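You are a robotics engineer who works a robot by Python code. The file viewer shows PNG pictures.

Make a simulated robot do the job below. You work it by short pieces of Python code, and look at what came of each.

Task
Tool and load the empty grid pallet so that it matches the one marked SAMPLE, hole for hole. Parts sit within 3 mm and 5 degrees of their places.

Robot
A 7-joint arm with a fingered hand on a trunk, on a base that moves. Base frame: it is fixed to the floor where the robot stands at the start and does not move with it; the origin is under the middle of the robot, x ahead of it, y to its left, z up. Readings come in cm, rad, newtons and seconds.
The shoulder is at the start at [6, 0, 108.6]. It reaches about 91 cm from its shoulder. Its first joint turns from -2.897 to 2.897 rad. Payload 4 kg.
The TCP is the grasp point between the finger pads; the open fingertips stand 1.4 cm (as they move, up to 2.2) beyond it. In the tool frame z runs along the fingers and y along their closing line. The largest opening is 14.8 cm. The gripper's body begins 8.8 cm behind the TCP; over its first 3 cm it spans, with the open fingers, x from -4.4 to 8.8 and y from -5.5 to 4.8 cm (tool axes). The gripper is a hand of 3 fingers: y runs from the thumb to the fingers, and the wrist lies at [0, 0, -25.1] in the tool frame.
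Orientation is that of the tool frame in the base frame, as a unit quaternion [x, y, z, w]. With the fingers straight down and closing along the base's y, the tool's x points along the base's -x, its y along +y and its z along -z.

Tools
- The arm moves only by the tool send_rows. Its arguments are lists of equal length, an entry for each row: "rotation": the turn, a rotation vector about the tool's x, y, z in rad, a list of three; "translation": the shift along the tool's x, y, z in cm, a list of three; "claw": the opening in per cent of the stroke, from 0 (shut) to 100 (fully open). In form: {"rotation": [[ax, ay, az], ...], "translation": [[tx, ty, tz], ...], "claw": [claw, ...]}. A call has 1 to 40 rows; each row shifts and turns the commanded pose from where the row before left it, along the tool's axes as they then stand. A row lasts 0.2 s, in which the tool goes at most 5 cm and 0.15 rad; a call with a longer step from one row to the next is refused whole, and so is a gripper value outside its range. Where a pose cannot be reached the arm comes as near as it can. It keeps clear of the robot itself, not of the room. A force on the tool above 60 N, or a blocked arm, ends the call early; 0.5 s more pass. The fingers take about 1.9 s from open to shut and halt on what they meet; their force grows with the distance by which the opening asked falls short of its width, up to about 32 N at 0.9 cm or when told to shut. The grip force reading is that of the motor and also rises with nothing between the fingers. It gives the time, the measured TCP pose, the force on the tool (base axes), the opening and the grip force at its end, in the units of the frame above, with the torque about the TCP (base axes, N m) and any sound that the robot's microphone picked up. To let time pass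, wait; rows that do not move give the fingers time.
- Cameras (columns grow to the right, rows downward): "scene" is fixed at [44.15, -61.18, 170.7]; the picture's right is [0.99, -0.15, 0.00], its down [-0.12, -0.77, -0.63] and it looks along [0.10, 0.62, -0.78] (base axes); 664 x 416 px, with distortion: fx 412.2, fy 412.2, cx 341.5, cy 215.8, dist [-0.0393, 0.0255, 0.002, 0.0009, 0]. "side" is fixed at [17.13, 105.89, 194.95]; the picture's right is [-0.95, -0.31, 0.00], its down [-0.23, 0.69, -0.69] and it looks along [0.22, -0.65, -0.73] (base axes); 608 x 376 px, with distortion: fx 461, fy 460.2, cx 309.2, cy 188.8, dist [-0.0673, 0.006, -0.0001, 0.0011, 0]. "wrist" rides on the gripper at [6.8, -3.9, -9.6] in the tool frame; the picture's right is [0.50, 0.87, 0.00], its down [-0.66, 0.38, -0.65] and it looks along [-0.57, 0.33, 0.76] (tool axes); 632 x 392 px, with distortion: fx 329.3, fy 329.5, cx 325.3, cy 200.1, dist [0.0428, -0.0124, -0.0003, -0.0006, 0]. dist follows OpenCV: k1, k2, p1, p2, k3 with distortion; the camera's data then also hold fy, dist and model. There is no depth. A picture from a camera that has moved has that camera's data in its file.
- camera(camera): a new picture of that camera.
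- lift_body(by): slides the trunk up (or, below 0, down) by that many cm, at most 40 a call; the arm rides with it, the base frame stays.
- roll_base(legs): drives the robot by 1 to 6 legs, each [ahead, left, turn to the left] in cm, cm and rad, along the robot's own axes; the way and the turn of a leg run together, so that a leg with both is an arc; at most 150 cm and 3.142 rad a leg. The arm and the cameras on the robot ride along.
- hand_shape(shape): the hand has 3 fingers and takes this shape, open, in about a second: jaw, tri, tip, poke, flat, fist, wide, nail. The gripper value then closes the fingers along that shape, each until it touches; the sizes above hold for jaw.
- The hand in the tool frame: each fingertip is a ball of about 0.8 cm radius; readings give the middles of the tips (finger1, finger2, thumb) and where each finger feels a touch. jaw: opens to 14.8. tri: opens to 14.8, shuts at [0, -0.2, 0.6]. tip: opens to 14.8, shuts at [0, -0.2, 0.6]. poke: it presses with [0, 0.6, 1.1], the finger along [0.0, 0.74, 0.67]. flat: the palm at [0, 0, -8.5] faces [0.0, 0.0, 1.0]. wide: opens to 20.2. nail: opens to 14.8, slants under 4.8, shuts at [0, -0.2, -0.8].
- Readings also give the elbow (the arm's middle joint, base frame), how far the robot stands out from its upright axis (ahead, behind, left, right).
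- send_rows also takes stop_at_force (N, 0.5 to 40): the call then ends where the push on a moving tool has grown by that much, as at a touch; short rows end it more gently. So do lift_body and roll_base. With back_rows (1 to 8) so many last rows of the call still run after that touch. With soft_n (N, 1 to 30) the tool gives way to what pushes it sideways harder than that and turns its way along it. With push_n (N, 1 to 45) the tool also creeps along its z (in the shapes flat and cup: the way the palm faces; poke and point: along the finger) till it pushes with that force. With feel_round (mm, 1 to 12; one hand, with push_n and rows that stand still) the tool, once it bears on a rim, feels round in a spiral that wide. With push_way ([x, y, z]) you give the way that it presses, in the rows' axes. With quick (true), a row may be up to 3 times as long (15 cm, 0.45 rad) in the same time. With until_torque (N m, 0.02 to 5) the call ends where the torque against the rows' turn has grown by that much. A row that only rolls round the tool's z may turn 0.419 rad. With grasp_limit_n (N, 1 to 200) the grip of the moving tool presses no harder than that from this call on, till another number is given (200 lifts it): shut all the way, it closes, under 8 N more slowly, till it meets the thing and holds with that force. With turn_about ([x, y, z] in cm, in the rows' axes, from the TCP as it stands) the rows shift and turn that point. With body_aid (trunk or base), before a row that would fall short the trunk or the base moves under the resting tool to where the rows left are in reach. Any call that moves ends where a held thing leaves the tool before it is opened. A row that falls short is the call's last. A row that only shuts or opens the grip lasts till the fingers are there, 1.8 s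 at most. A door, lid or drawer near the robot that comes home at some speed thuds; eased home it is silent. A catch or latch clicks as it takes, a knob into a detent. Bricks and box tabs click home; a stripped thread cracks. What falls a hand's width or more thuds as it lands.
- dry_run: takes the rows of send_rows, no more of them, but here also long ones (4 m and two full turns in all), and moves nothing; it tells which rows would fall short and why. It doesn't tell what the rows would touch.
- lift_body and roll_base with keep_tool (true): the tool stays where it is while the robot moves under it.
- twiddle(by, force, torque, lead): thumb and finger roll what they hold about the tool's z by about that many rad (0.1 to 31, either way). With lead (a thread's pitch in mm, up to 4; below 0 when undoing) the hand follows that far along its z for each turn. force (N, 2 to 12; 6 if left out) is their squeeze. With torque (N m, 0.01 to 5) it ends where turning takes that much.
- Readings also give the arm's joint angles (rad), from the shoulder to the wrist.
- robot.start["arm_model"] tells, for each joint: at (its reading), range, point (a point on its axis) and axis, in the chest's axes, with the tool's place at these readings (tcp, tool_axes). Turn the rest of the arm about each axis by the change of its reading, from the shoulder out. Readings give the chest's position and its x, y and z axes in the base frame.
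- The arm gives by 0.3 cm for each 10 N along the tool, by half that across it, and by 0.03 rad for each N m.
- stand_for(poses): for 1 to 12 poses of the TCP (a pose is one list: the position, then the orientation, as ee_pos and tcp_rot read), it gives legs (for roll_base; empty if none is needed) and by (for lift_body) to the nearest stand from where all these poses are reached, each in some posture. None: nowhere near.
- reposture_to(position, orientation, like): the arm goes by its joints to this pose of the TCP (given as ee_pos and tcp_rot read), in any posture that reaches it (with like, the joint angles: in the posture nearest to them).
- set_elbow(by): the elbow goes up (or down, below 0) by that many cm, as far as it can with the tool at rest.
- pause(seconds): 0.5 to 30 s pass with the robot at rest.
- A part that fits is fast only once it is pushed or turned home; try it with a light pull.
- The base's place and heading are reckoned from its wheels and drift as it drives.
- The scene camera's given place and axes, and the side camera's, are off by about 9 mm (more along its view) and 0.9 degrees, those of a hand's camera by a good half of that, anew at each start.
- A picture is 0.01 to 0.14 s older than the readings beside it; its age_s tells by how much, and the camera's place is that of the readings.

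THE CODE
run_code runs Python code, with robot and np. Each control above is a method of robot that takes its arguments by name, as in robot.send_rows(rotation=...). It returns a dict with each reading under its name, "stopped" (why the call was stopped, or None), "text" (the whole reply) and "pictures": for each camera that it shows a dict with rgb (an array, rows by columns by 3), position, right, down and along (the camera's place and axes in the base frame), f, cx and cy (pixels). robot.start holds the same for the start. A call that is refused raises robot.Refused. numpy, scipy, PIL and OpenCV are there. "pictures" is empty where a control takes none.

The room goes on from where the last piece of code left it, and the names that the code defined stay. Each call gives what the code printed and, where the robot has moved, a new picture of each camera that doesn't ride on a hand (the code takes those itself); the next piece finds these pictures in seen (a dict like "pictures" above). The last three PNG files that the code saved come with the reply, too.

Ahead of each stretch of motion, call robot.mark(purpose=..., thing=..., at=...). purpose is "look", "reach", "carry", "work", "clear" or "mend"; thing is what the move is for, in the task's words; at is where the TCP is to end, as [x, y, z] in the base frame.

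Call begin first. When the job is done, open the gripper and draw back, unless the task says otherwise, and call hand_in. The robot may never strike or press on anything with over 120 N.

Request:
begin()

```text
The code runs in /workdir/runs/start0.
time: 0.0
ee_pos: [22.07, -24.97, 108.38]
tcp_rot: [0.0, 1.0, 0.001, 0.0]
ft_force: [0.0, -0.6, 0.0]
torque: [-0.03, 0.0, -0.03]
finger_gap: 14.79
finger_force: 0.1
shape: jaw
fingertips: [[7.11, 4.16, 0.61], [-7.13, 4.07, 0.56], [0.03, -8.2, 0.61]]
joint angles: [0.063, -0.239, -0.803, 2.117, -0.183, 1.199, -2.356]
elbow: [0.27, -2.24, 141.79]
trunk travel left (down, up): [-52.1, 6.9]
robot x, y, heading: [0.12, 0.32, 0.003]
stands out: [30.4, 28.5, 32.1, 34.0]
chest position: [0.08, -0.05, 108.59]
chest axes: [[1.0, 0.0, 0.0], [0.0, 1.0, 0.0], [0.0, 0.0, 1.0]]
at 0 s; pictures: scene, side
```

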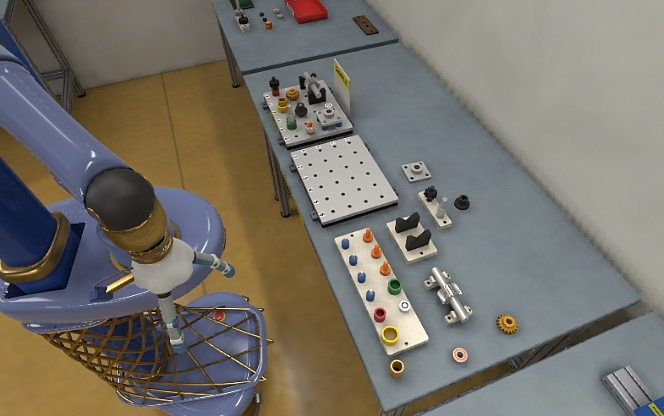

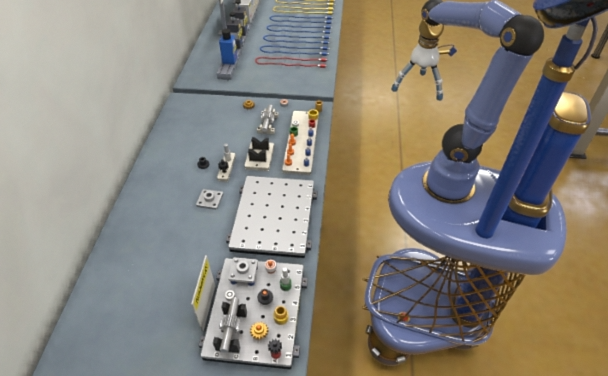

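```python
import cv2, os
from PIL import Image
print(robot.start.keys())
print(robot.start['text'])
print(robot.start['arm_model'])
P=robot.start['pictures']
for k,v in P.items():
    print(k,{a:b for a,b in v.items() if a!='rgb'})
def crop(rgb,x0,y0,x1,y1,s,name):
    im=Image.fromarray(rgb[y0:y1,x0:x1]).resize(((x1-x0)*s,(y1-y0)*s),Image.BICUBIC); im.save(name)
crop(P['scene']['rgb'],250,50,400,160,7,'a.png')
crop(P['scene']['rgb'],320,150,540,390,5,'b.png')
crop(P['side']['rgb'],180,240,320,376,7,'c.png')
```

```text
dict_keys(['stopped', 'text', 'time', 'ee_pos', 'tcp_rot', 'ft_force', 'torque', 'finger_gap', 'finger_force', 'shape', 'fingertips', 'joint angles', 'elbow', 'trunk travel left (down, up)', 'robot x, y, heading', 'stands out', 'chest position', 'chest axes', 'pictures', 'arm_model'])
time: 0.0
ee_pos: [22.07, -24.97, 108.38]
tcp_rot: [0.0, 1.0, 0.001, 0.0]
ft_force: [0.0, -0.6, 0.0]
torque: [-0.03, 0.0, -0.03]
finger_gap: 14.79
finger_force: 0.1
shape: jaw
fingertips: [[7.11, 4.16, 0.61], [-7.13, 4.07, 0.56], [0.03, -8.2, 0.61]]
joint angles: [0.063, -0.239, -0.803, 2.117, -0.183, 1.199, -2.356]
elbow: [0.27, -2.24, 141.79]
trunk travel left (down, up): [-52.1, 6.9]
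robot x, y, heading: [0.12, 0.32, 0.003]
stands out: [30.4, 28.5, 32.1, 34.0]
chest position: [0.08, -0.05, 108.59]
chest axes: [[1.0, 0.0, 0.0], [0.0, 1.0, 0.0], [0.0, 0.0, 1.0]]
{'at': [0.06336, -0.23911, -0.80338, 2.11674, -0.18413, 1.19834, -2.3555], 'range': [[-2.86234, 2.86234], [-1.46608, 2.05949], [-2.56563, 2.56563], [0.03491, 2.56563], [-2.86234, 2.86234], [-2.00713, 2.00713], [-3.00197, 3.00197]], 'point': [[6.0, 0.0, -16.17], [6.0, 0.0, 0.02], [3.62, 0.15, 9.83], [0.34, -2.28, 33.32], [7.61, -10.48, 32.9], [22.1, -24.96, 24.9], [22.1, -24.96, 17.9]], 'axis': [[0.0, 0.0, -1.0], [0.0634, 0.998, 0.0], [-0.2363, 0.015, 0.9716], [0.7419, 0.6485, 0.1705], [0.659, -0.6582, -0.3639], [0.7067, 0.7075, -0.0001], [-0.0001, 0.0, -1.0]], 'slides': [False, False, False, False, False, False, False], 'tcp': [22.1, -24.96, -0.17], 'tool_axes': [[-1.0, 0.0, 0.0001], [0.0, 1.0, 0.0], [-0.0001, 0.0, -1.0]]}
scene {'position': array([ 44.15, -61.18, 170.7 ]), 'right': array([ 0.9884, -0.152 ,  0.    ]), 'down': array([-0.1186, -0.7714, -0.6252]), 'along': array([ 0.095 ,  0.618 , -0.7804]), 'f': 412.2, 'cx': 341.5, 'cy': 215.8, 'fy': 412.2, 'dist': array([-0.0393,  0.0255,  0.002 ,  0.0009,  0.    ]), 'model': 'radial', 'age_s': 0.085}
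wrist {'position': array([ 15.36, -28.8 , 118.  ]), 'right': array([-4.998e-01,  8.661e-01, -3.000e-04]), 'down': array([0.6555, 0.3785, 0.6535]), 'along': array([ 0.5663,  0.3265, -0.7568]), 'f': 329.3, 'cx': 325.3, 'cy': 200.1, 'fy': 329.5, 'dist': array([ 0.0428, -0.0124, -0.0003, -0.0006,  0.    ]), 'model': 'radial', 'age_s': 0.033}
side {'position': array([ 17.13, 105.89, 194.95]), 'right': array([-0.9494, -0.3141,  0.    ]), 'down': array([-0.2287,  0.6912, -0.6855]), 'along': array([ 0.2153, -0.6508, -0.7281]), 'f': 461.0, 'cx': 309.2, 'cy': 188.8, 'fy': 460.2, 'dist': array([-0.0673,  0.006 , -0.0001,  0.0011,  0.    ]), 'model': 'radial', 'age_s': 0.085}
at 0 s; pictures: a.png, b.png, c.png
```

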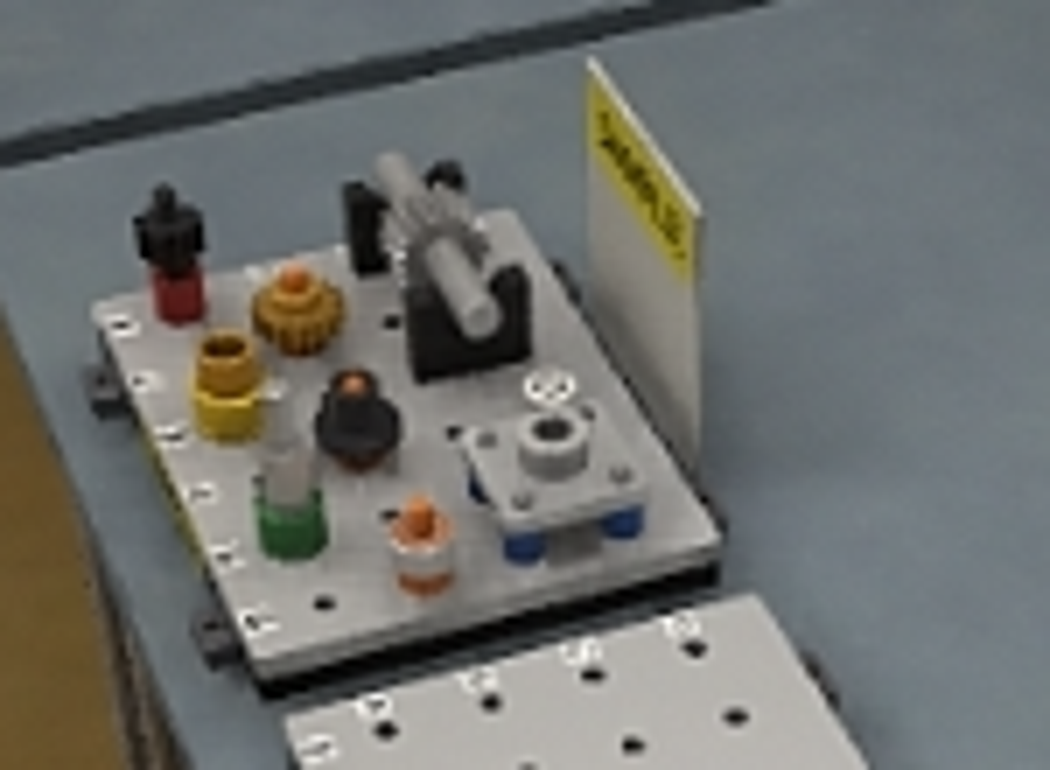

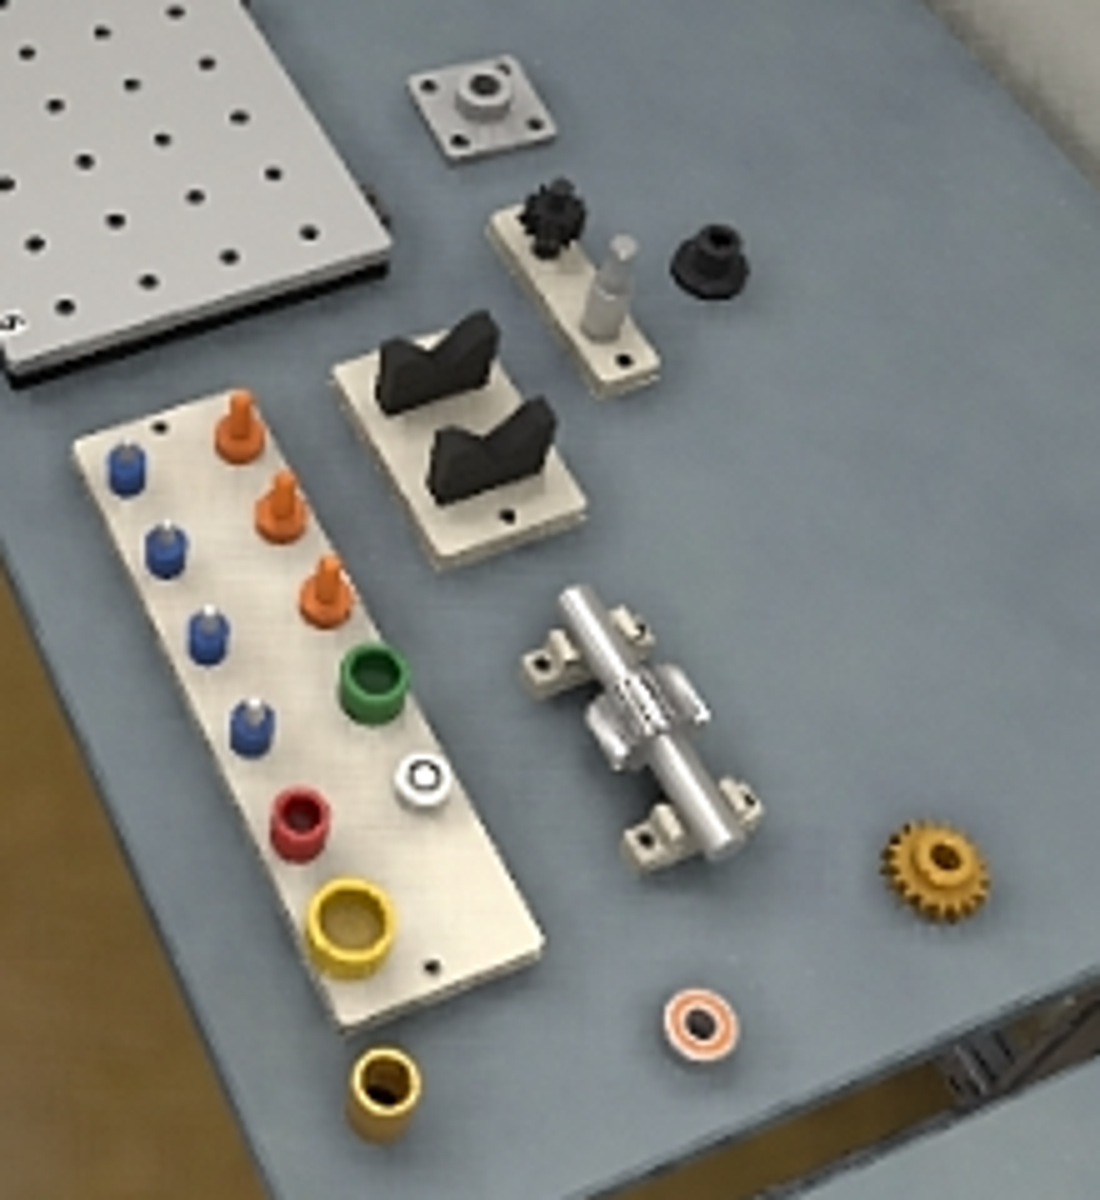

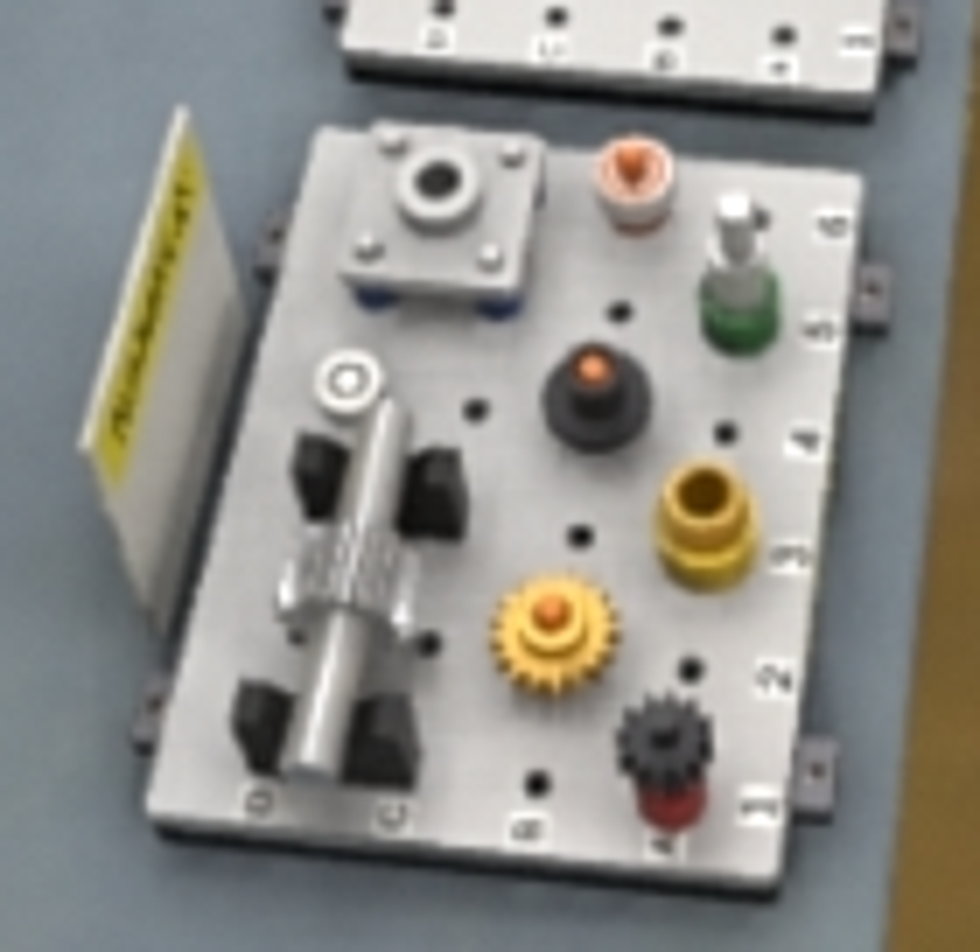

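```python
crop(P['side']['rgb'],185,90,335,260,7,'a.png')
Image.fromarray(P['wrist']['rgb']).resize((1264,784),Image.BICUBIC).save('b.png')
crop(P['scene']['rgb'],280,125,410,235,8,'c.png')
```

```text
at 0 s; pictures: a.png, b.png, c.png
```

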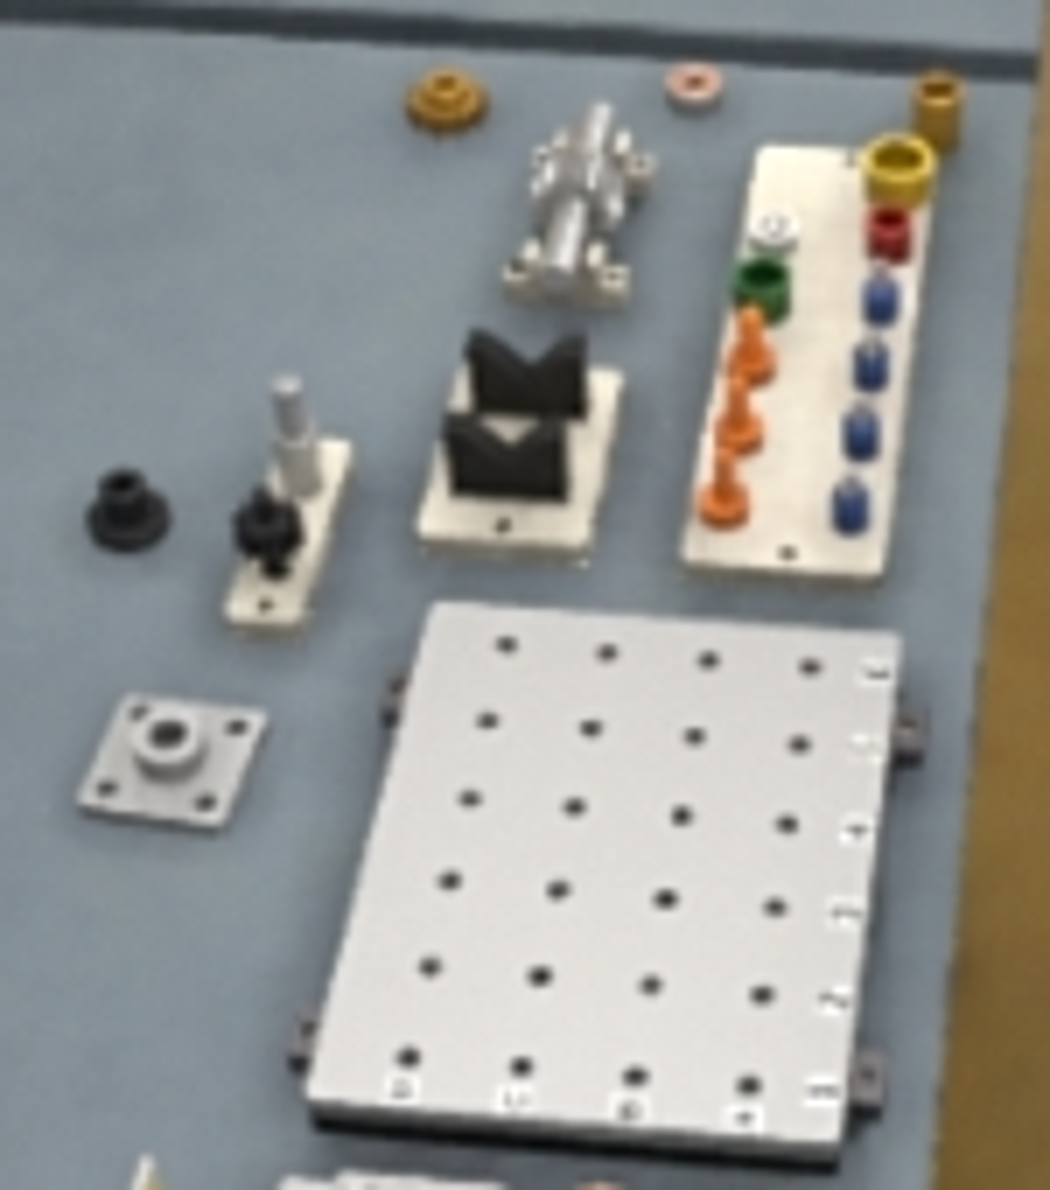

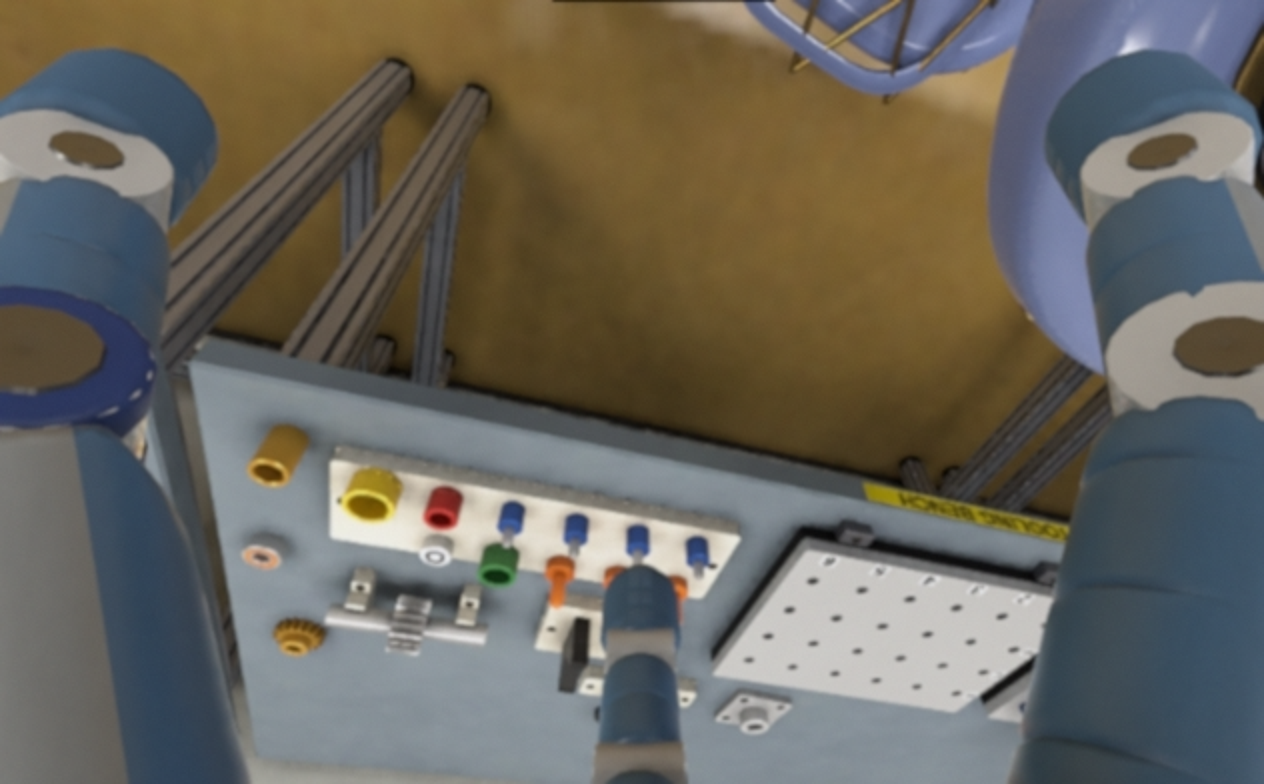

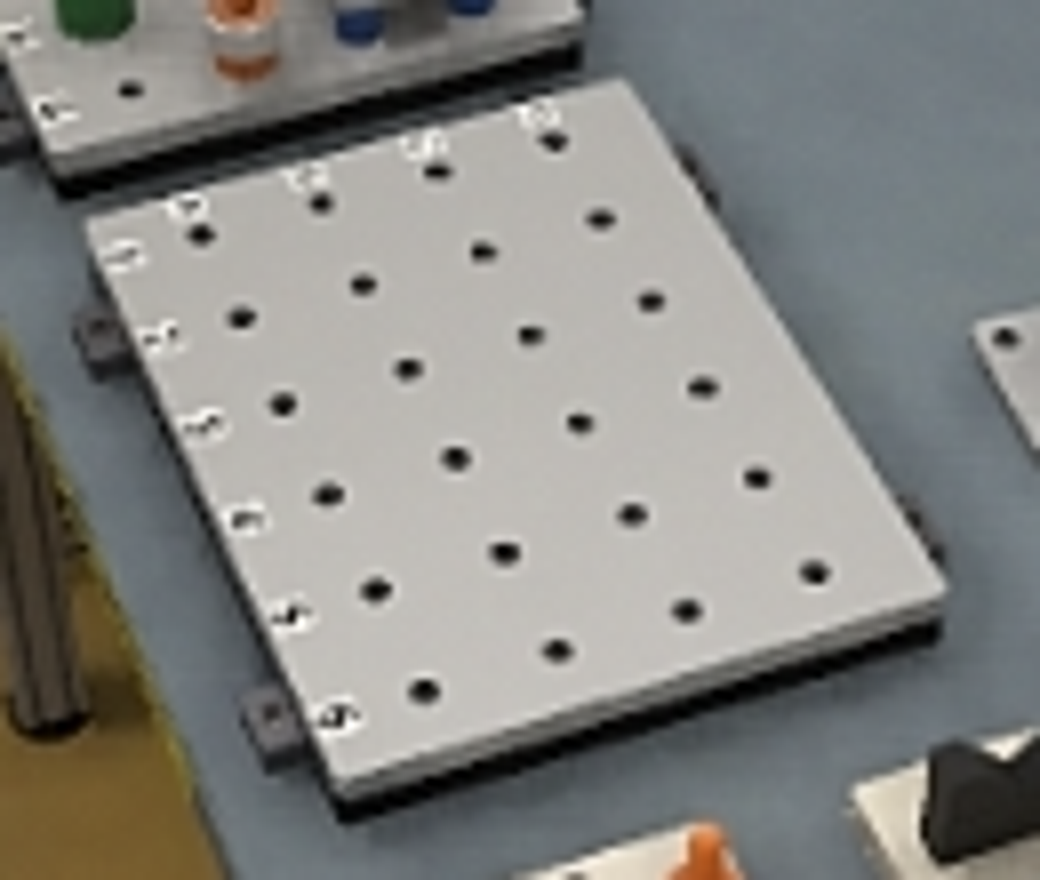

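```python
from scipy.spatial.transform import Rotation as Rot
from scipy.optimize import least_squares
np.set_printoptions(precision=3,suppress=True,linewidth=150)
def Kof(c): return np.array([[c['f'],0,c['cx']],[0,c.get('fy',c['f']),c['cy']],[0,0,1.]])
def Rof(c): return np.array([c['right'],c['down'],c['along']])
def proj(c,X):
    X=np.atleast_2d(np.array(X,float)); Y=(X-c['position'])@Rof(c).T
    x=Y[:,0]/Y[:,2]; y=Y[:,1]/Y[:,2]; k1,k2,p1,p2,k3=c['dist']; r2=x*x+y*y
    g=1+k1*r2+k2*r2**2+k3*r2**3
    xd=x*g+2*p1*x*y+p2*(r2+2*x*x); yd=y*g+p1*(r2+2*y*y)+2*p2*x*y
    return np.c_[c['f']*xd+c['cx'],c['fy']*yd+c['cy']]
def ray(c,uv):
    uv=np.atleast_2d(np.array(uv,float))
    n=cv2.undistortPointsIter(uv.reshape(-1,1,2),Kof(c),np.array(c['dist']),None,None,(3,50,1e-10)).reshape(-1,2)
    d=np.c_[n,np.ones(len(n))]@Rof(c); return d/np.linalg.norm(d,axis=1)[:,None]
def onz(c,uv,z):
    d=ray(c,uv); t=(z-c['position'][2])/d[:,2]; return c['position']+d*t[:,None]
def tri(obs):
    A=np.zeros((3,3));b=np.zeros(3)
    for c,uv in obs:
        d=ray(c,uv)[0];M=np.eye(3)-np.outer(d,d);A+=M;b+=M@c['position']
    X=np.linalg.solve(A,b); return X,[np.linalg.norm(proj(c,X)[0]-uv) for c,uv in obs]
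def blob(rgb,uv,r=4):
    g=rgb.astype(float).mean(2); u,v=uv
    for it in range(4):
        x0,y0=int(round(u)),int(round(v))
        w=g[y0-r:y0+r+1,x0-r:x0+r+1]; yy,xx=np.mgrid[y0-r:y0+r+1,x0-r:x0+r+1]
        bg=np.percentile(w,70); d=np.clip(bg-w-0.2*(bg-w.min()),0,None)*(((xx-u)**2+(yy-v)**2)<=r*r)
        u=(d*xx).sum()/d.sum(); v=(d*yy).sum()/d.sum()
    return np.array([u,v])
def un(px,x0,y0,s): return (np.array(px,float)+.5)/s-.5+[x0,y0]
# corners A1,D1,A6,D6
cs={'scene':un([[201,235],[554,140],[424,691],[814,573]],280,125,8),'side':un([[749,1086],[408,1058],[810,666],[507,645]],185,90,7)}
G=np.array([[i,j] for j in range(6) for i in range(4)],float)
H0={}
for k in cs:
    Hm=cv2.getPerspectiveTransform(np.float32([[0,0],[3,0],[0,5],[3,5]]),np.float32(cs[k]))
    g=cv2.perspectiveTransform(G.reshape(-1,1,2),Hm).reshape(-1,2)
    H0[k]=np.array([blob(P[k]['rgb'],p,3) for p in g])
X=np.array([tri([(P['scene'],a),(P['side'],b)])[0] for a,b in zip(H0['scene'],H0['side'])])
print(X); print(tri([(P['scene'],H0['scene'][0]),(P['side'],H0['side'][0])]))
print(proj(P['wrist'],X)*2)
```

```text
[[47.196 31.296 85.851]
 [51.869 32.342 85.847]
 [56.529 33.413 85.886]
 [61.211 34.47  85.859]
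 [48.27  26.599 85.842]
 [52.926 27.623 85.884]
 [57.573 28.702 85.909]
 [62.259 29.767 85.939]
 [49.306 21.907 85.916]
 [53.991 22.992 85.946]
 [58.643 24.032 85.959]
 [63.331 25.054 85.976]
 [50.379 17.24  85.965]
 [55.033 18.289 86.002]
 [59.696 19.329 86.019]
 [64.356 20.376 86.042]
 [51.443 12.552 86.027]
 [56.101 13.586 86.036]
 [60.772 14.659 86.072]
 [65.433 15.719 86.049]
 [52.501  7.846 86.12 ]
 [57.159  8.914 86.109]
 [61.803  9.975 86.129]
 [66.459 10.989 86.152]]
(array([47.196, 31.296, 85.851]), [np.float64(0.14276529031578944), np.float64(0.15726654532005374)])
[[1040.871  644.437]
 [1007.891  668.625]
 [ 978.368  691.126]
 [ 950.895  711.203]
 [ 995.419  635.687]
 [ 964.387  660.936]
 [ 936.573  683.924]
 [ 910.826  705.167]
 [ 949.542  627.425]
 [ 920.503  653.626]
 [ 893.989  677.068]
 [ 869.432  698.682]
 [ 902.225  618.985]
 [ 875.069  645.791]
 [ 850.238  670.029]
 [ 827.685  692.284]
 [ 853.544  610.377]
 [ 828.161  637.709]
 [ 805.44   662.999]
 [ 784.605  685.459]
 [ 803.403  601.81 ]
 [ 780.391  629.911]
 [ 759.636  655.641]
 [ 740.268  679.104]]
at 0 s; pictures: none, as the robot has not moved
```

```python
S=lambda p:un(p,320,150,5); D=lambda p:un(p,185,90,7)
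pts={'plate_top':((485,87),(168,735)),'flange_top':((722,236),(121,481)),'step_top':((624,245),(286,384)),'pinion_top':((562,185),(262,490)),
'gear_top':((943,857),(445,80)),'bearing_top':((701,1023),(694,81)),'bush_top':((385,1078),(938,88)),'yellow':((351,918),(898,155)),'red':((301,811),(888,218)),
'white':((424,777),(773,227)),'green':((375,671),(762,274)),'or1':((241,396),(724,452)),'or2':((284,476),(738,380)),'or3':((329,562),(750,312)),
'bl1':((127,449),(851,482)),'bl2':((166,527),(861,410)),'bl3':((209,612),(871,338)),'bl4':((254,705),(881,272)),
'rackhole1':((160,427),(787,553)),'rackhole2':((432,967),(850,160)),'shaftend1':((571,596),(561,285)),'shaftend2':((726,848),(600,110))}
ang=np.arctan2(*(X[3]-X[0]+X[23]-X[20])[[1,0]]); print(np.degrees(ang))
U=np.array([np.cos(ang),np.sin(ang),0]);V=np.array([-np.sin(ang),np.cos(ang),0])
T0={}
for k,(a,b) in pts.items():
    x,e=tri([(P['scene'],S(a)),(P['side'],D(b))]); T0[k]=x; print(k,x,np.round(e,2),'uv',round(x@U,2),round(x@V,2))
print('A1',X[0]@U,X[0]@V,'D6',X[23]@U,X[23]@V)
for p in [(243,76),(381,410),(640,300),(398,42)]:
    x=onz(P['scene'],p,83.5)[0]; print(x,x@U,x@V)
for p in [(333,100),(308,370)]:
    x=onz(P['side'],p,83.5)[0]; print(x,x@U,x@V)
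crop(P['scene']['rgb'],70,160,290,416,4,'a.png')
crop(P['side']['rgb'],350,0,600,376,3,'b.png')
```

```text
12.723467825008184
plate_top [79.212 20.967 85.736] [0.77 0.7 ] uv 81.88 3.01
flange_top [88.662  7.045 86.616] [1.03 0.81] uv 88.04 -12.66
step_top [80.803  3.04  91.767] [1.17 0.87] uv 79.49 -14.83
pinion_top [79.517  8.833 90.27 ] [1.09 0.87] uv 79.51 -8.9
gear_top [ 86.654 -28.852  86.26 ] [2.64 1.45] uv 78.17 -47.23
bearing_top [ 73.751 -34.116  85.607] [1.92 1.01] uv 64.43 -49.52
bush_top [ 59.617 -35.021  87.802] [1.49 0.77] uv 50.44 -47.29
yellow [ 59.755 -28.307  87.963] [1.5  0.84] uv 52.05 -40.77
red [ 58.68  -23.153  87.792] [1.25 0.74] uv 52.14 -35.51
white [ 64.684 -21.847  86.644] [1.39 0.84] uv 58.28 -35.56
green [ 63.506 -16.814  87.636] [1.25 0.79] uv 58.24 -30.39
or1 [60.073 -1.659 89.241] [0.85 0.63] uv 58.23 -14.85
or2 [61.185 -6.742 89.334] [0.92 0.65] uv 58.2 -20.05
or3 [ 62.319 -11.807  89.357] [1.21 0.8 ] uv 58.19 -25.24
bl1 [54.104 -3.013 87.839] [0.6  0.45] uv 52.11 -14.85
bl2 [55.22  -7.938 88.038] [0.68 0.48] uv 52.12 -19.91
bl3 [ 56.369 -13.017  88.301] [0.75 0.5 ] uv 52.12 -25.11
bl4 [ 57.49  -18.091  88.372] [0.85 0.53] uv 52.09 -30.31
rackhole1 [56.355  0.019 85.114] [0.72 0.55] uv 54.98 -12.39
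rackhole2 [ 63.104 -30.027  85.579] [1.42 0.79] uv 54.94 -43.19
shaftend1 [ 73.764 -13.8    86.646] [0.77 0.5 ] uv 68.91 -29.71
shaftend2 [ 76.714 -27.5    87.505] [2.03 1.13] uv 68.77 -43.72
A1 52.93002217236655 20.13306435073254 D6 67.2473187677806 -3.9184664921577514
[28.349 80.233 83.5  ] 45.32397038901884 72.01933656980783
[ 54.999 -41.88   83.5  ] 44.42415911399813 -52.965082702692165
[120.381 -27.788  83.5  ] 111.30471870484483 -53.61852711097844
[91.944 95.696 83.5  ] 110.76341756677351 73.09609689923607
[ 56.516 -43.976  83.5  ] 45.44257863140933 -55.3432999048208
[31.266 64.152 83.5  ] 44.62702755762657 55.69089066419378
at 0 s; pictures: a.png, b.png
```

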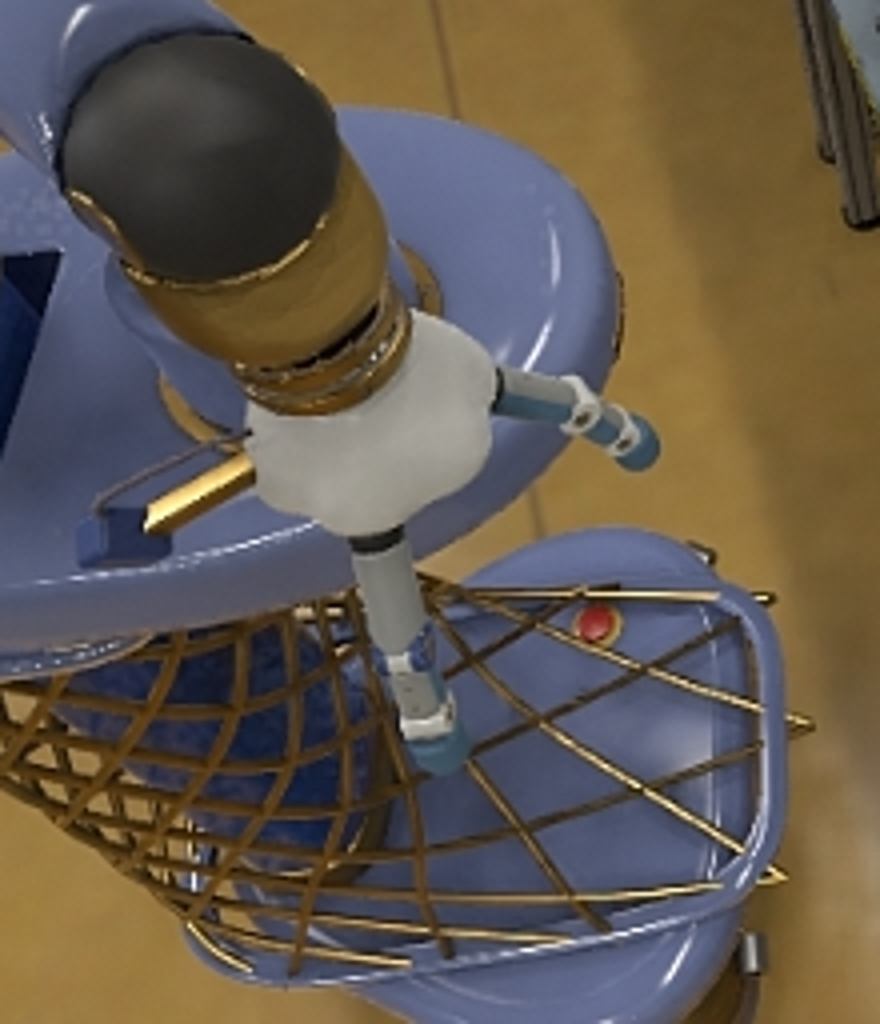

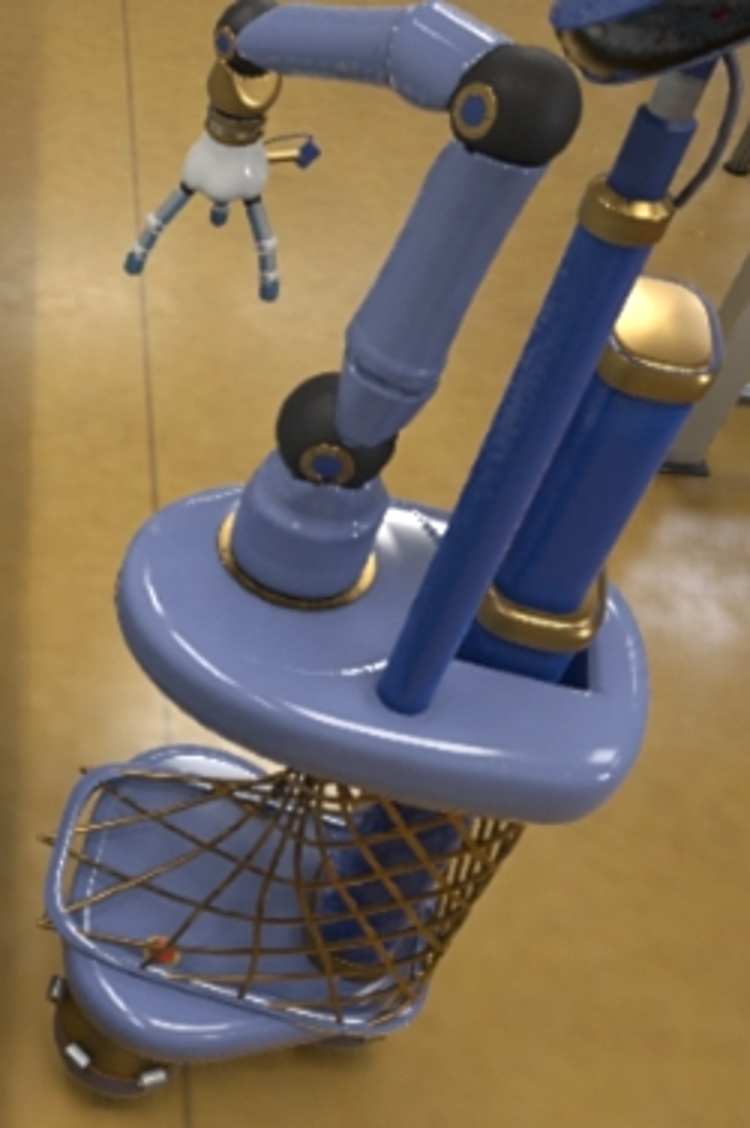

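```python
def Rdown(yaw):  # tool frame; yaw=0: x->-X, y->+Y
    return Rot.from_euler('z',yaw).as_matrix()@np.diag([-1.,1,-1])
def q(R): return Rot.from_matrix(R).as_quat().tolist()
for z in (80,84,88,92):
    print(z,onz(P['scene'],[(225,237),(215,207),(200,194)],z)[:,:2].ravel(),onz(P['side'],[(389,200),(397,222),(395,180)],z)[:,:2].ravel(), onz(P['wrist'],[(494,95),(500,135),(520,165)],z)[:,:2].ravel())
print('button',tri([(P['scene'],(219,316)),(P['side'],(404,317))]))
print('cage',tri([(P['scene'],(273,340)),(P['side'],(364,280))]))
print('legs',onz(P['wrist'],[(198,38),(237,50)],0)@np.c_[U,V], onz(P['scene'],[(285,214),(277,198)],0)@np.c_[U,V])
poses=[]
for k in ['plate_top','flange_top','gear_top','bearing_top','bush_top','bl1']:
    p=T0[k].copy(); p[2]=85.5; poses.append(p.tolist()+q(Rdown(ang)))
for i in (0,3,20,23):
    poses.append((X[i]+[0,0,3]).tolist()+q(Rdown(ang)))
r=robot.stand_for(poses=poses); print(r)
```

```text
80 [22.777  8.186 19.654 19.427 15.026 25.23 ] [ 24.096  -0.353  19.725   8.221  23.991 -10.287] [19.592 -3.319 22.928  1.572 24.822  7.674]
84 [23.719  5.127 20.734 15.872 16.311 21.419] [23.854  3.344 19.634 11.62  23.752 -6.244] [19.146 -6.001 22.131 -1.625 23.826  3.835]
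88 [24.662  2.068 21.814 12.317 17.595 17.608] [23.611  7.041 19.544 15.018 23.513 -2.202] [18.701 -8.683 21.335 -4.822 22.83  -0.005]
92 [25.605 -0.991 22.895  8.762 18.879 13.797] [23.369 10.738 19.454 18.417 23.275  1.841] [ 18.255 -11.366  20.538  -8.019  21.834  -3.844]
button (array([ 9.006, 11.399, 28.19 ]), [np.float64(0.3702215898165178), np.float64(0.31754676288429623)])
cage (array([28.317, -0.662, 27.663]), [np.float64(0.6632833315255856), np.float64(0.5413839036906551)])
legs [[ 51.196 -62.103]
 [ 51.016 -49.498]] [[52.054 70.057]
 [51.181 82.577]]
{'stopped': None, 'text': 'legs: [[45.0, -7.5, 0.0], [0.0, 0.0, 0.262]]\nby: -30.0', 'legs': [[45.0, -7.5, 0.0], [0.0, 0.0, 0.262]], 'by': -30.0, 'pictures': {}}
at 0 s; pictures: scene, side
```

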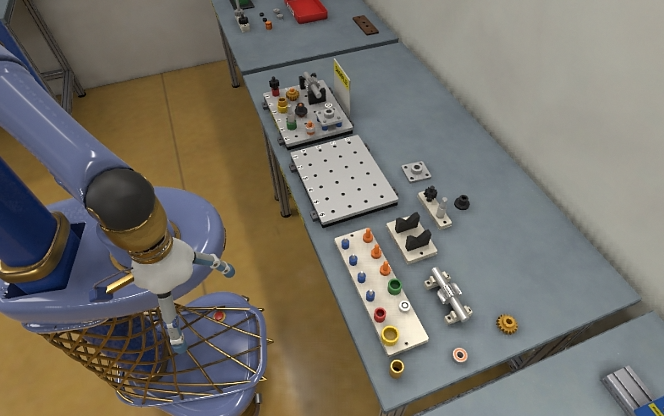

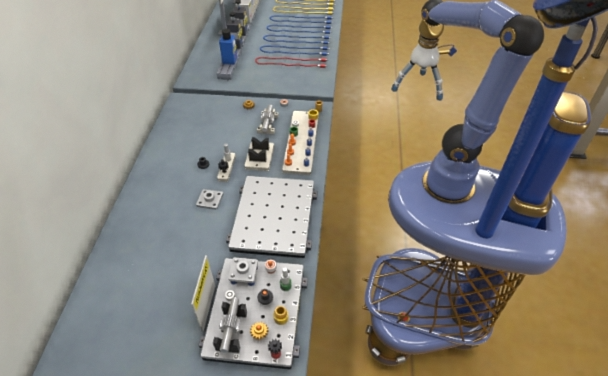

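```python
def adj(c,p):
    c=dict(c); R=Rof(c)@Rot.from_rotvec(p[3:6]).as_matrix().T
    c['right'],c['down'],c['along']=R; c['position']=c['position']+p[:3]; return c
def grid(p,G=G):
    x,y,z,a,s=p; u=np.array([np.cos(a),np.sin(a),0]);v=np.array([-np.sin(a),np.cos(a),0])
    return np.array([x,y,z])+s*(G[:,:1]*u-G[:,1:2]*v)
w0=proj(P['wrist'],X)+np.array([5,-10])
idx=[i for i in range(24) if i>=8]
Hw=np.array([blob(P['wrist']['rgb'],w0[i],3) for i in idx])
W=lambda p:un(p,0,0,2)
wp={'bush_top':(270,470),'yellow':(369,503),'red':(441,516),'white':(435,554),'green':(497,574),'bearing_top':(261,556),'gear_top':(296,647),'plate_top':(754,723)}
keys=list(pts)
def res(p):
    cs_=adj(P['scene'],p[:6]);cd=adj(P['side'],p[6:12]);cw=adj(P['wrist'],p[12:18]); g=grid(p[18:23]); Y=p[23:].reshape(-1,3)
    r=[(proj(cs_,g)-H0['scene']).ravel()/.15,(proj(cd,g)-H0['side']).ravel()/.15,(proj(cw,g[idx])-Hw).ravel()/.3]
    for k,y in zip(keys,Y):
        r+=[(proj(cs_,y)[0]-S(pts[k][0]))/.5,(proj(cd,y)[0]-D(pts[k][1]))/.5]
        if k in wp: r.append((proj(cw,y)[0]-W(wp[k]))/.6)
    z=lambda k:Y[keys.index(k),2]
    r+=[[(z('rackhole1')-z('rackhole2'))/.05]]
    r+=[p[0:3]/.6,p[3:6]/.009,p[6:9]/.6,p[9:12]/.009,p[12:15]/.33,p[15:18]/.005]
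    return np.concatenate(r)
s=least_squares(res,np.r_[np.zeros(18),X[0],ang,4.8,np.array([T0[k] for k in keys]).ravel()],loss='soft_l1')
p=s.x; print(p[:18].reshape(3,6),p[18:23],np.sqrt(np.mean(s.fun**2)))
CS=adj(P['scene'],p[:6]);CD=adj(P['side'],p[6:12]);CW=adj(P['wrist'],p[12:18]);PAL=p[18:23].copy()
ang=PAL[3];U=np.array([np.cos(ang),np.sin(ang),0]);V=np.array([-np.sin(ang),np.cos(ang),0]);M=np.c_[U,V,[0,0,1]]
T1={k:y for k,y in zip(keys,p[23:].reshape(-1,3))}
for k in keys: print(k,T1[k]@M)
print('A1',PAL[:3]@M)
print('corner',tri([(CS,(381,411)),(CW,W((190,362)))])[0]@M)
for z in (82.5,83.5): print(onz(CS,[(243,76),(381,410)],z)@M, onz(CD,[(333,100),(308,370)],z)@M, onz(CW,W([(190,362),(870,500)]),z)@M)
for z in (82,86): print(onz(CS,[(225,237)],z),onz(CD,[(389,200)],z))
```

```text
[[-0.431 -0.087 -0.212 -0.001  0.003  0.003]
 [ 0.136 -0.004  0.251  0.011  0.011 -0.   ]
 [ 0.067  0.027 -0.01   0.006 -0.     0.001]] [46.241 32.214 84.484  0.225  4.819] 0.37273649840886036
plate_top [81.433  3.868 83.954]
flange_top [ 87.679 -11.876  84.808]
step_top [ 79.078 -14.049  90.027]
pinion_top [79.072 -8.076 88.581]
gear_top [ 77.849 -46.699  83.887]
bearing_top [ 63.917 -49.154  83.32 ]
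bush_top [ 49.758 -46.853  85.412]
yellow [ 51.402 -40.145  85.517]
red [ 51.463 -34.882  85.523]
white [ 57.687 -34.965  84.591]
green [ 57.649 -29.689  85.584]
or1 [ 57.626 -14.015  87.504]
or2 [ 57.602 -19.257  87.52 ]
or3 [ 57.585 -24.493  87.454]
bl1 [ 51.448 -14.016  86.099]
bl2 [ 51.458 -19.104  86.221]
bl3 [ 51.471 -24.357  86.403]
bl4 [ 51.455 -29.607  86.384]
rackhole1 [ 54.321 -11.536  83.328]
rackhole2 [ 54.318 -42.672  83.326]
shaftend1 [ 68.521 -29.018  84.612]
shaftend2 [ 68.325 -43.219  85.23 ]
A1 [52.257 21.098 84.484]
corner [ 43.801 -52.852  82.224]
[[ 44.51   73.042  82.5  ]
 [ 43.657 -52.922  82.5  ]] [[ 44.399 -52.827  82.5  ]
 [ 43.957  56.797  82.5  ]] [[ 43.756 -52.548  82.5  ]
 [ 43.113  -1.888  82.5  ]]
[[ 44.333  71.422  83.5  ]
 [ 43.49  -53.11   83.5  ]] [[ 44.364 -51.476  83.5  ]
 [ 43.926  57.175  83.5  ]] [[ 42.766 -51.954  83.5  ]
 [ 42.141  -2.722  83.5  ]]
[[22.415  6.246 82.   ]] [[22.751  3.645 82.   ]]
[[23.378  3.194 86.   ]] [[22.558  7.258 86.   ]]
at 0 s; pictures: none, as the robot has not moved
```

```python
tgt=18.3*U-14.5*V
th=ang
al=Rot.from_euler('z',-th/2).apply(tgt)/(np.sin(th/2)/(th/2))
tcp_after=tgt+Rot.from_euler('z',th).apply([22.07,-24.97,108.38])
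robot.mark(purpose='reach',thing='fixtures on the rack',at=tcp_after.tolist())
r=robot.roll_base(legs=[[al[0],al[1],th]]); print(tgt,r['text'])
last=r
w=robot.camera(camera='wrist'); print(w['text'])
wc=w['pictures']['wrist']; print({a:b for a,b in wc.items() if a!='rgb'})
Image.fromarray(wc['rgb']).resize((1264,784),Image.BICUBIC).save('b.png')
```

```text
[ 21.071 -10.057   0.   ] time: 2.0
ee_pos: [47.95, -29.27, 108.34]
tcp_rot: [-0.112, 0.994, 0.0, -0.001]
ft_force: [-0.6, -0.5, -0.3]
torque: [-0.02, -0.01, 0.03]
finger_gap: 14.79
finger_force: 0.2
shape: jaw
fingertips: [[7.11, 4.16, 0.61], [-7.13, 4.07, 0.56], [0.03, -8.2, 0.61]]
joint angles: [0.063, -0.239, -0.803, 2.117, -0.183, 1.199, -2.356]
elbow: [21.74, -11.87, 141.93]
trunk travel left (down, up): [-52.1, 6.9]
robot x, y, heading: [20.93, -9.83, 0.223]
stands out: [30.3, 31.7, 32.8, 34.0]
chest position: [20.87, -9.81, 108.63]
chest axes: [[0.975, 0.2222, 0.0005], [-0.2222, 0.975, -0.0005], [-0.0006, 0.0003, 1.0]]
taken
{'position': array([ 42.27, -34.51, 118.  ]), 'right': array([-0.68 ,  0.733, -0.   ]), 'down': array([0.555, 0.514, 0.654]), 'along': array([ 0.48 ,  0.445, -0.756]), 'f': 329.3, 'cx': 325.3, 'cy': 200.1, 'fy': 329.5, 'dist': array([ 0.043, -0.012, -0.   , -0.001,  0.   ]), 'model': 'radial', 'age_s': 0.043}
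at 2 s; pictures: scene, side, b.png
```

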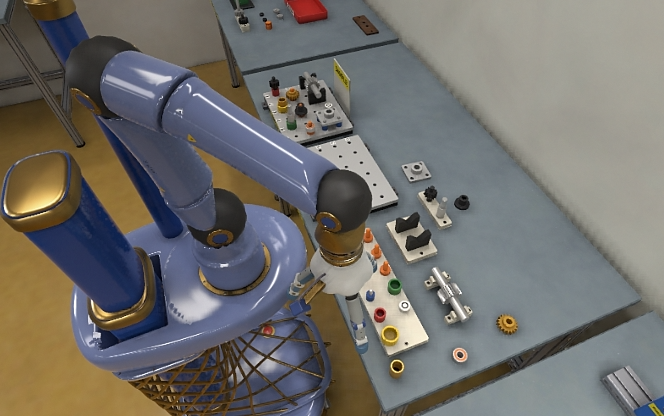

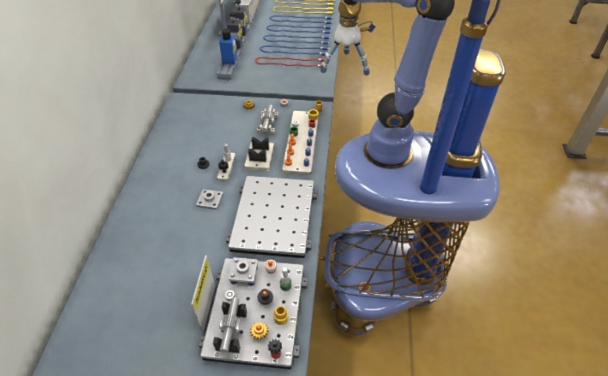

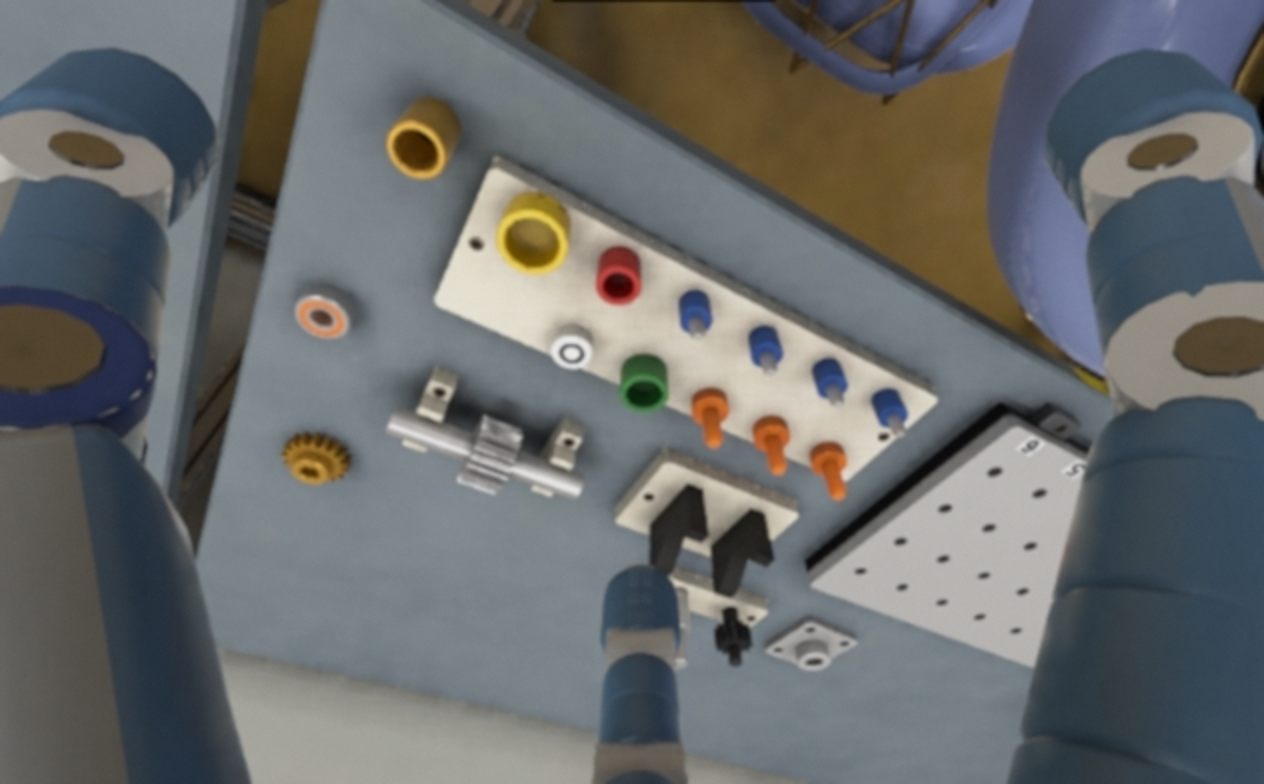

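```python
VIEWS={'w0':dict(cam=P['wrist']),'w1':dict(cam=wc,r=last)}
def hidx(n): return 'ABCD'.index(n[0])+4*(int(n[1])-1)
sh={'B1':(538,783),'A2':(690,669),'C2':(428,644),'B3':(581,536),'A4':(726,433),'C4':(476,410),'B5':(620,312),'A6':(762,217)}
shs={'A6':(324,603),'C4':(455,433),'C2':(391,322),'B5':(388,515)}
def rs(p):
    g=grid(np.r_[p[:2],PAL[2],p[2],PAL[4]])
    return np.concatenate([proj(CD,g[hidx(k)])[0]-un(v,180,240,7) for k,v in sh.items()]+[proj(CS,g[hidx(k)])[0]-un(v,250,50,7) for k,v in shs.items()])
s=least_squares(rs,[39,63,ang]); print(s.x,s.fun)
SAM=np.r_[s.x[:2],PAL[2],s.x[2],PAL[4]]
# average several frames for less grain
def avgpic(name,n=6):
    L=[robot.camera(camera=name)['pictures'][name] for i in range(n)]
    c=dict(L[0]); c['rgb']=np.mean([l['rgb'] for l in L],0).round().astype(np.uint8); return c
sd=avgpic('side'); sc=avgpic('scene')
def show(c,rgb,box,s,name,pts3=(),labels=None,pts2=(),circles=()):
    x0,y0,x1,y1=[int(b) for b in box]; x0=max(x0,0);y0=max(y0,0);x1=min(x1,rgb.shape[1]);y1=min(y1,rgb.shape[0])
    im=cv2.resize(rgb[y0:y1,x0:x1],None,fx=s,fy=s,interpolation=cv2.INTER_CUBIC).copy()
    f=lambda p:((np.array(p)-[x0,y0]+.5)*s-.5)
    L=list(proj(c,pts3)) if len(pts3) else []
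    for i,p in enumerate(L+list(pts2)):
        a=f(p).round().astype(int); cv2.drawMarker(im,(int(a[0]),int(a[1])),(255,0,255),cv2.MARKER_CROSS,9,1)
        if labels: cv2.putText(im,labels[i],(int(a[0])+5,int(a[1])-4),0,.45,(0,255,255),1)
    for cen,rad in circles:
        t=np.linspace(0,2*np.pi,40,endpoint=False); Q=np.array(cen)+rad*np.c_[np.cos(t),np.sin(t),0*t]
        for p in proj(c,Q):
            a=f(p).round().astype(int); cv2.circle(im,(int(a[0]),int(a[1])),1,(255,0,255),-1)
    if name: Image.fromarray(im).save(name)
    return im
names=[a+str(j) for j in range(1,7) for a in 'ABCD']
show(CD,sd['rgb'],(190,245,310,376),9,'a.png',grid(SAM),names)
show(CS,sc['rgb'],(255,60,365,155),10,'b.png',grid(SAM),names)
show(wc,wc['rgb'],(180,150,440,345),5,'c.png');
print(robot.camera(camera='side')['text'])
```

```text
[38.856 64.503  0.222] [-0.111  0.057  0.154  0.103  0.154 -0.094 -0.001  0.008  0.048  0.021  0.166 -0.075  0.111  0.023 -0.52   0.254 -0.265  0.157 -0.063  0.012  0.183
  0.067  0.326  0.148]
taken
at 2 s; pictures: a.png, b.png, c.png
```

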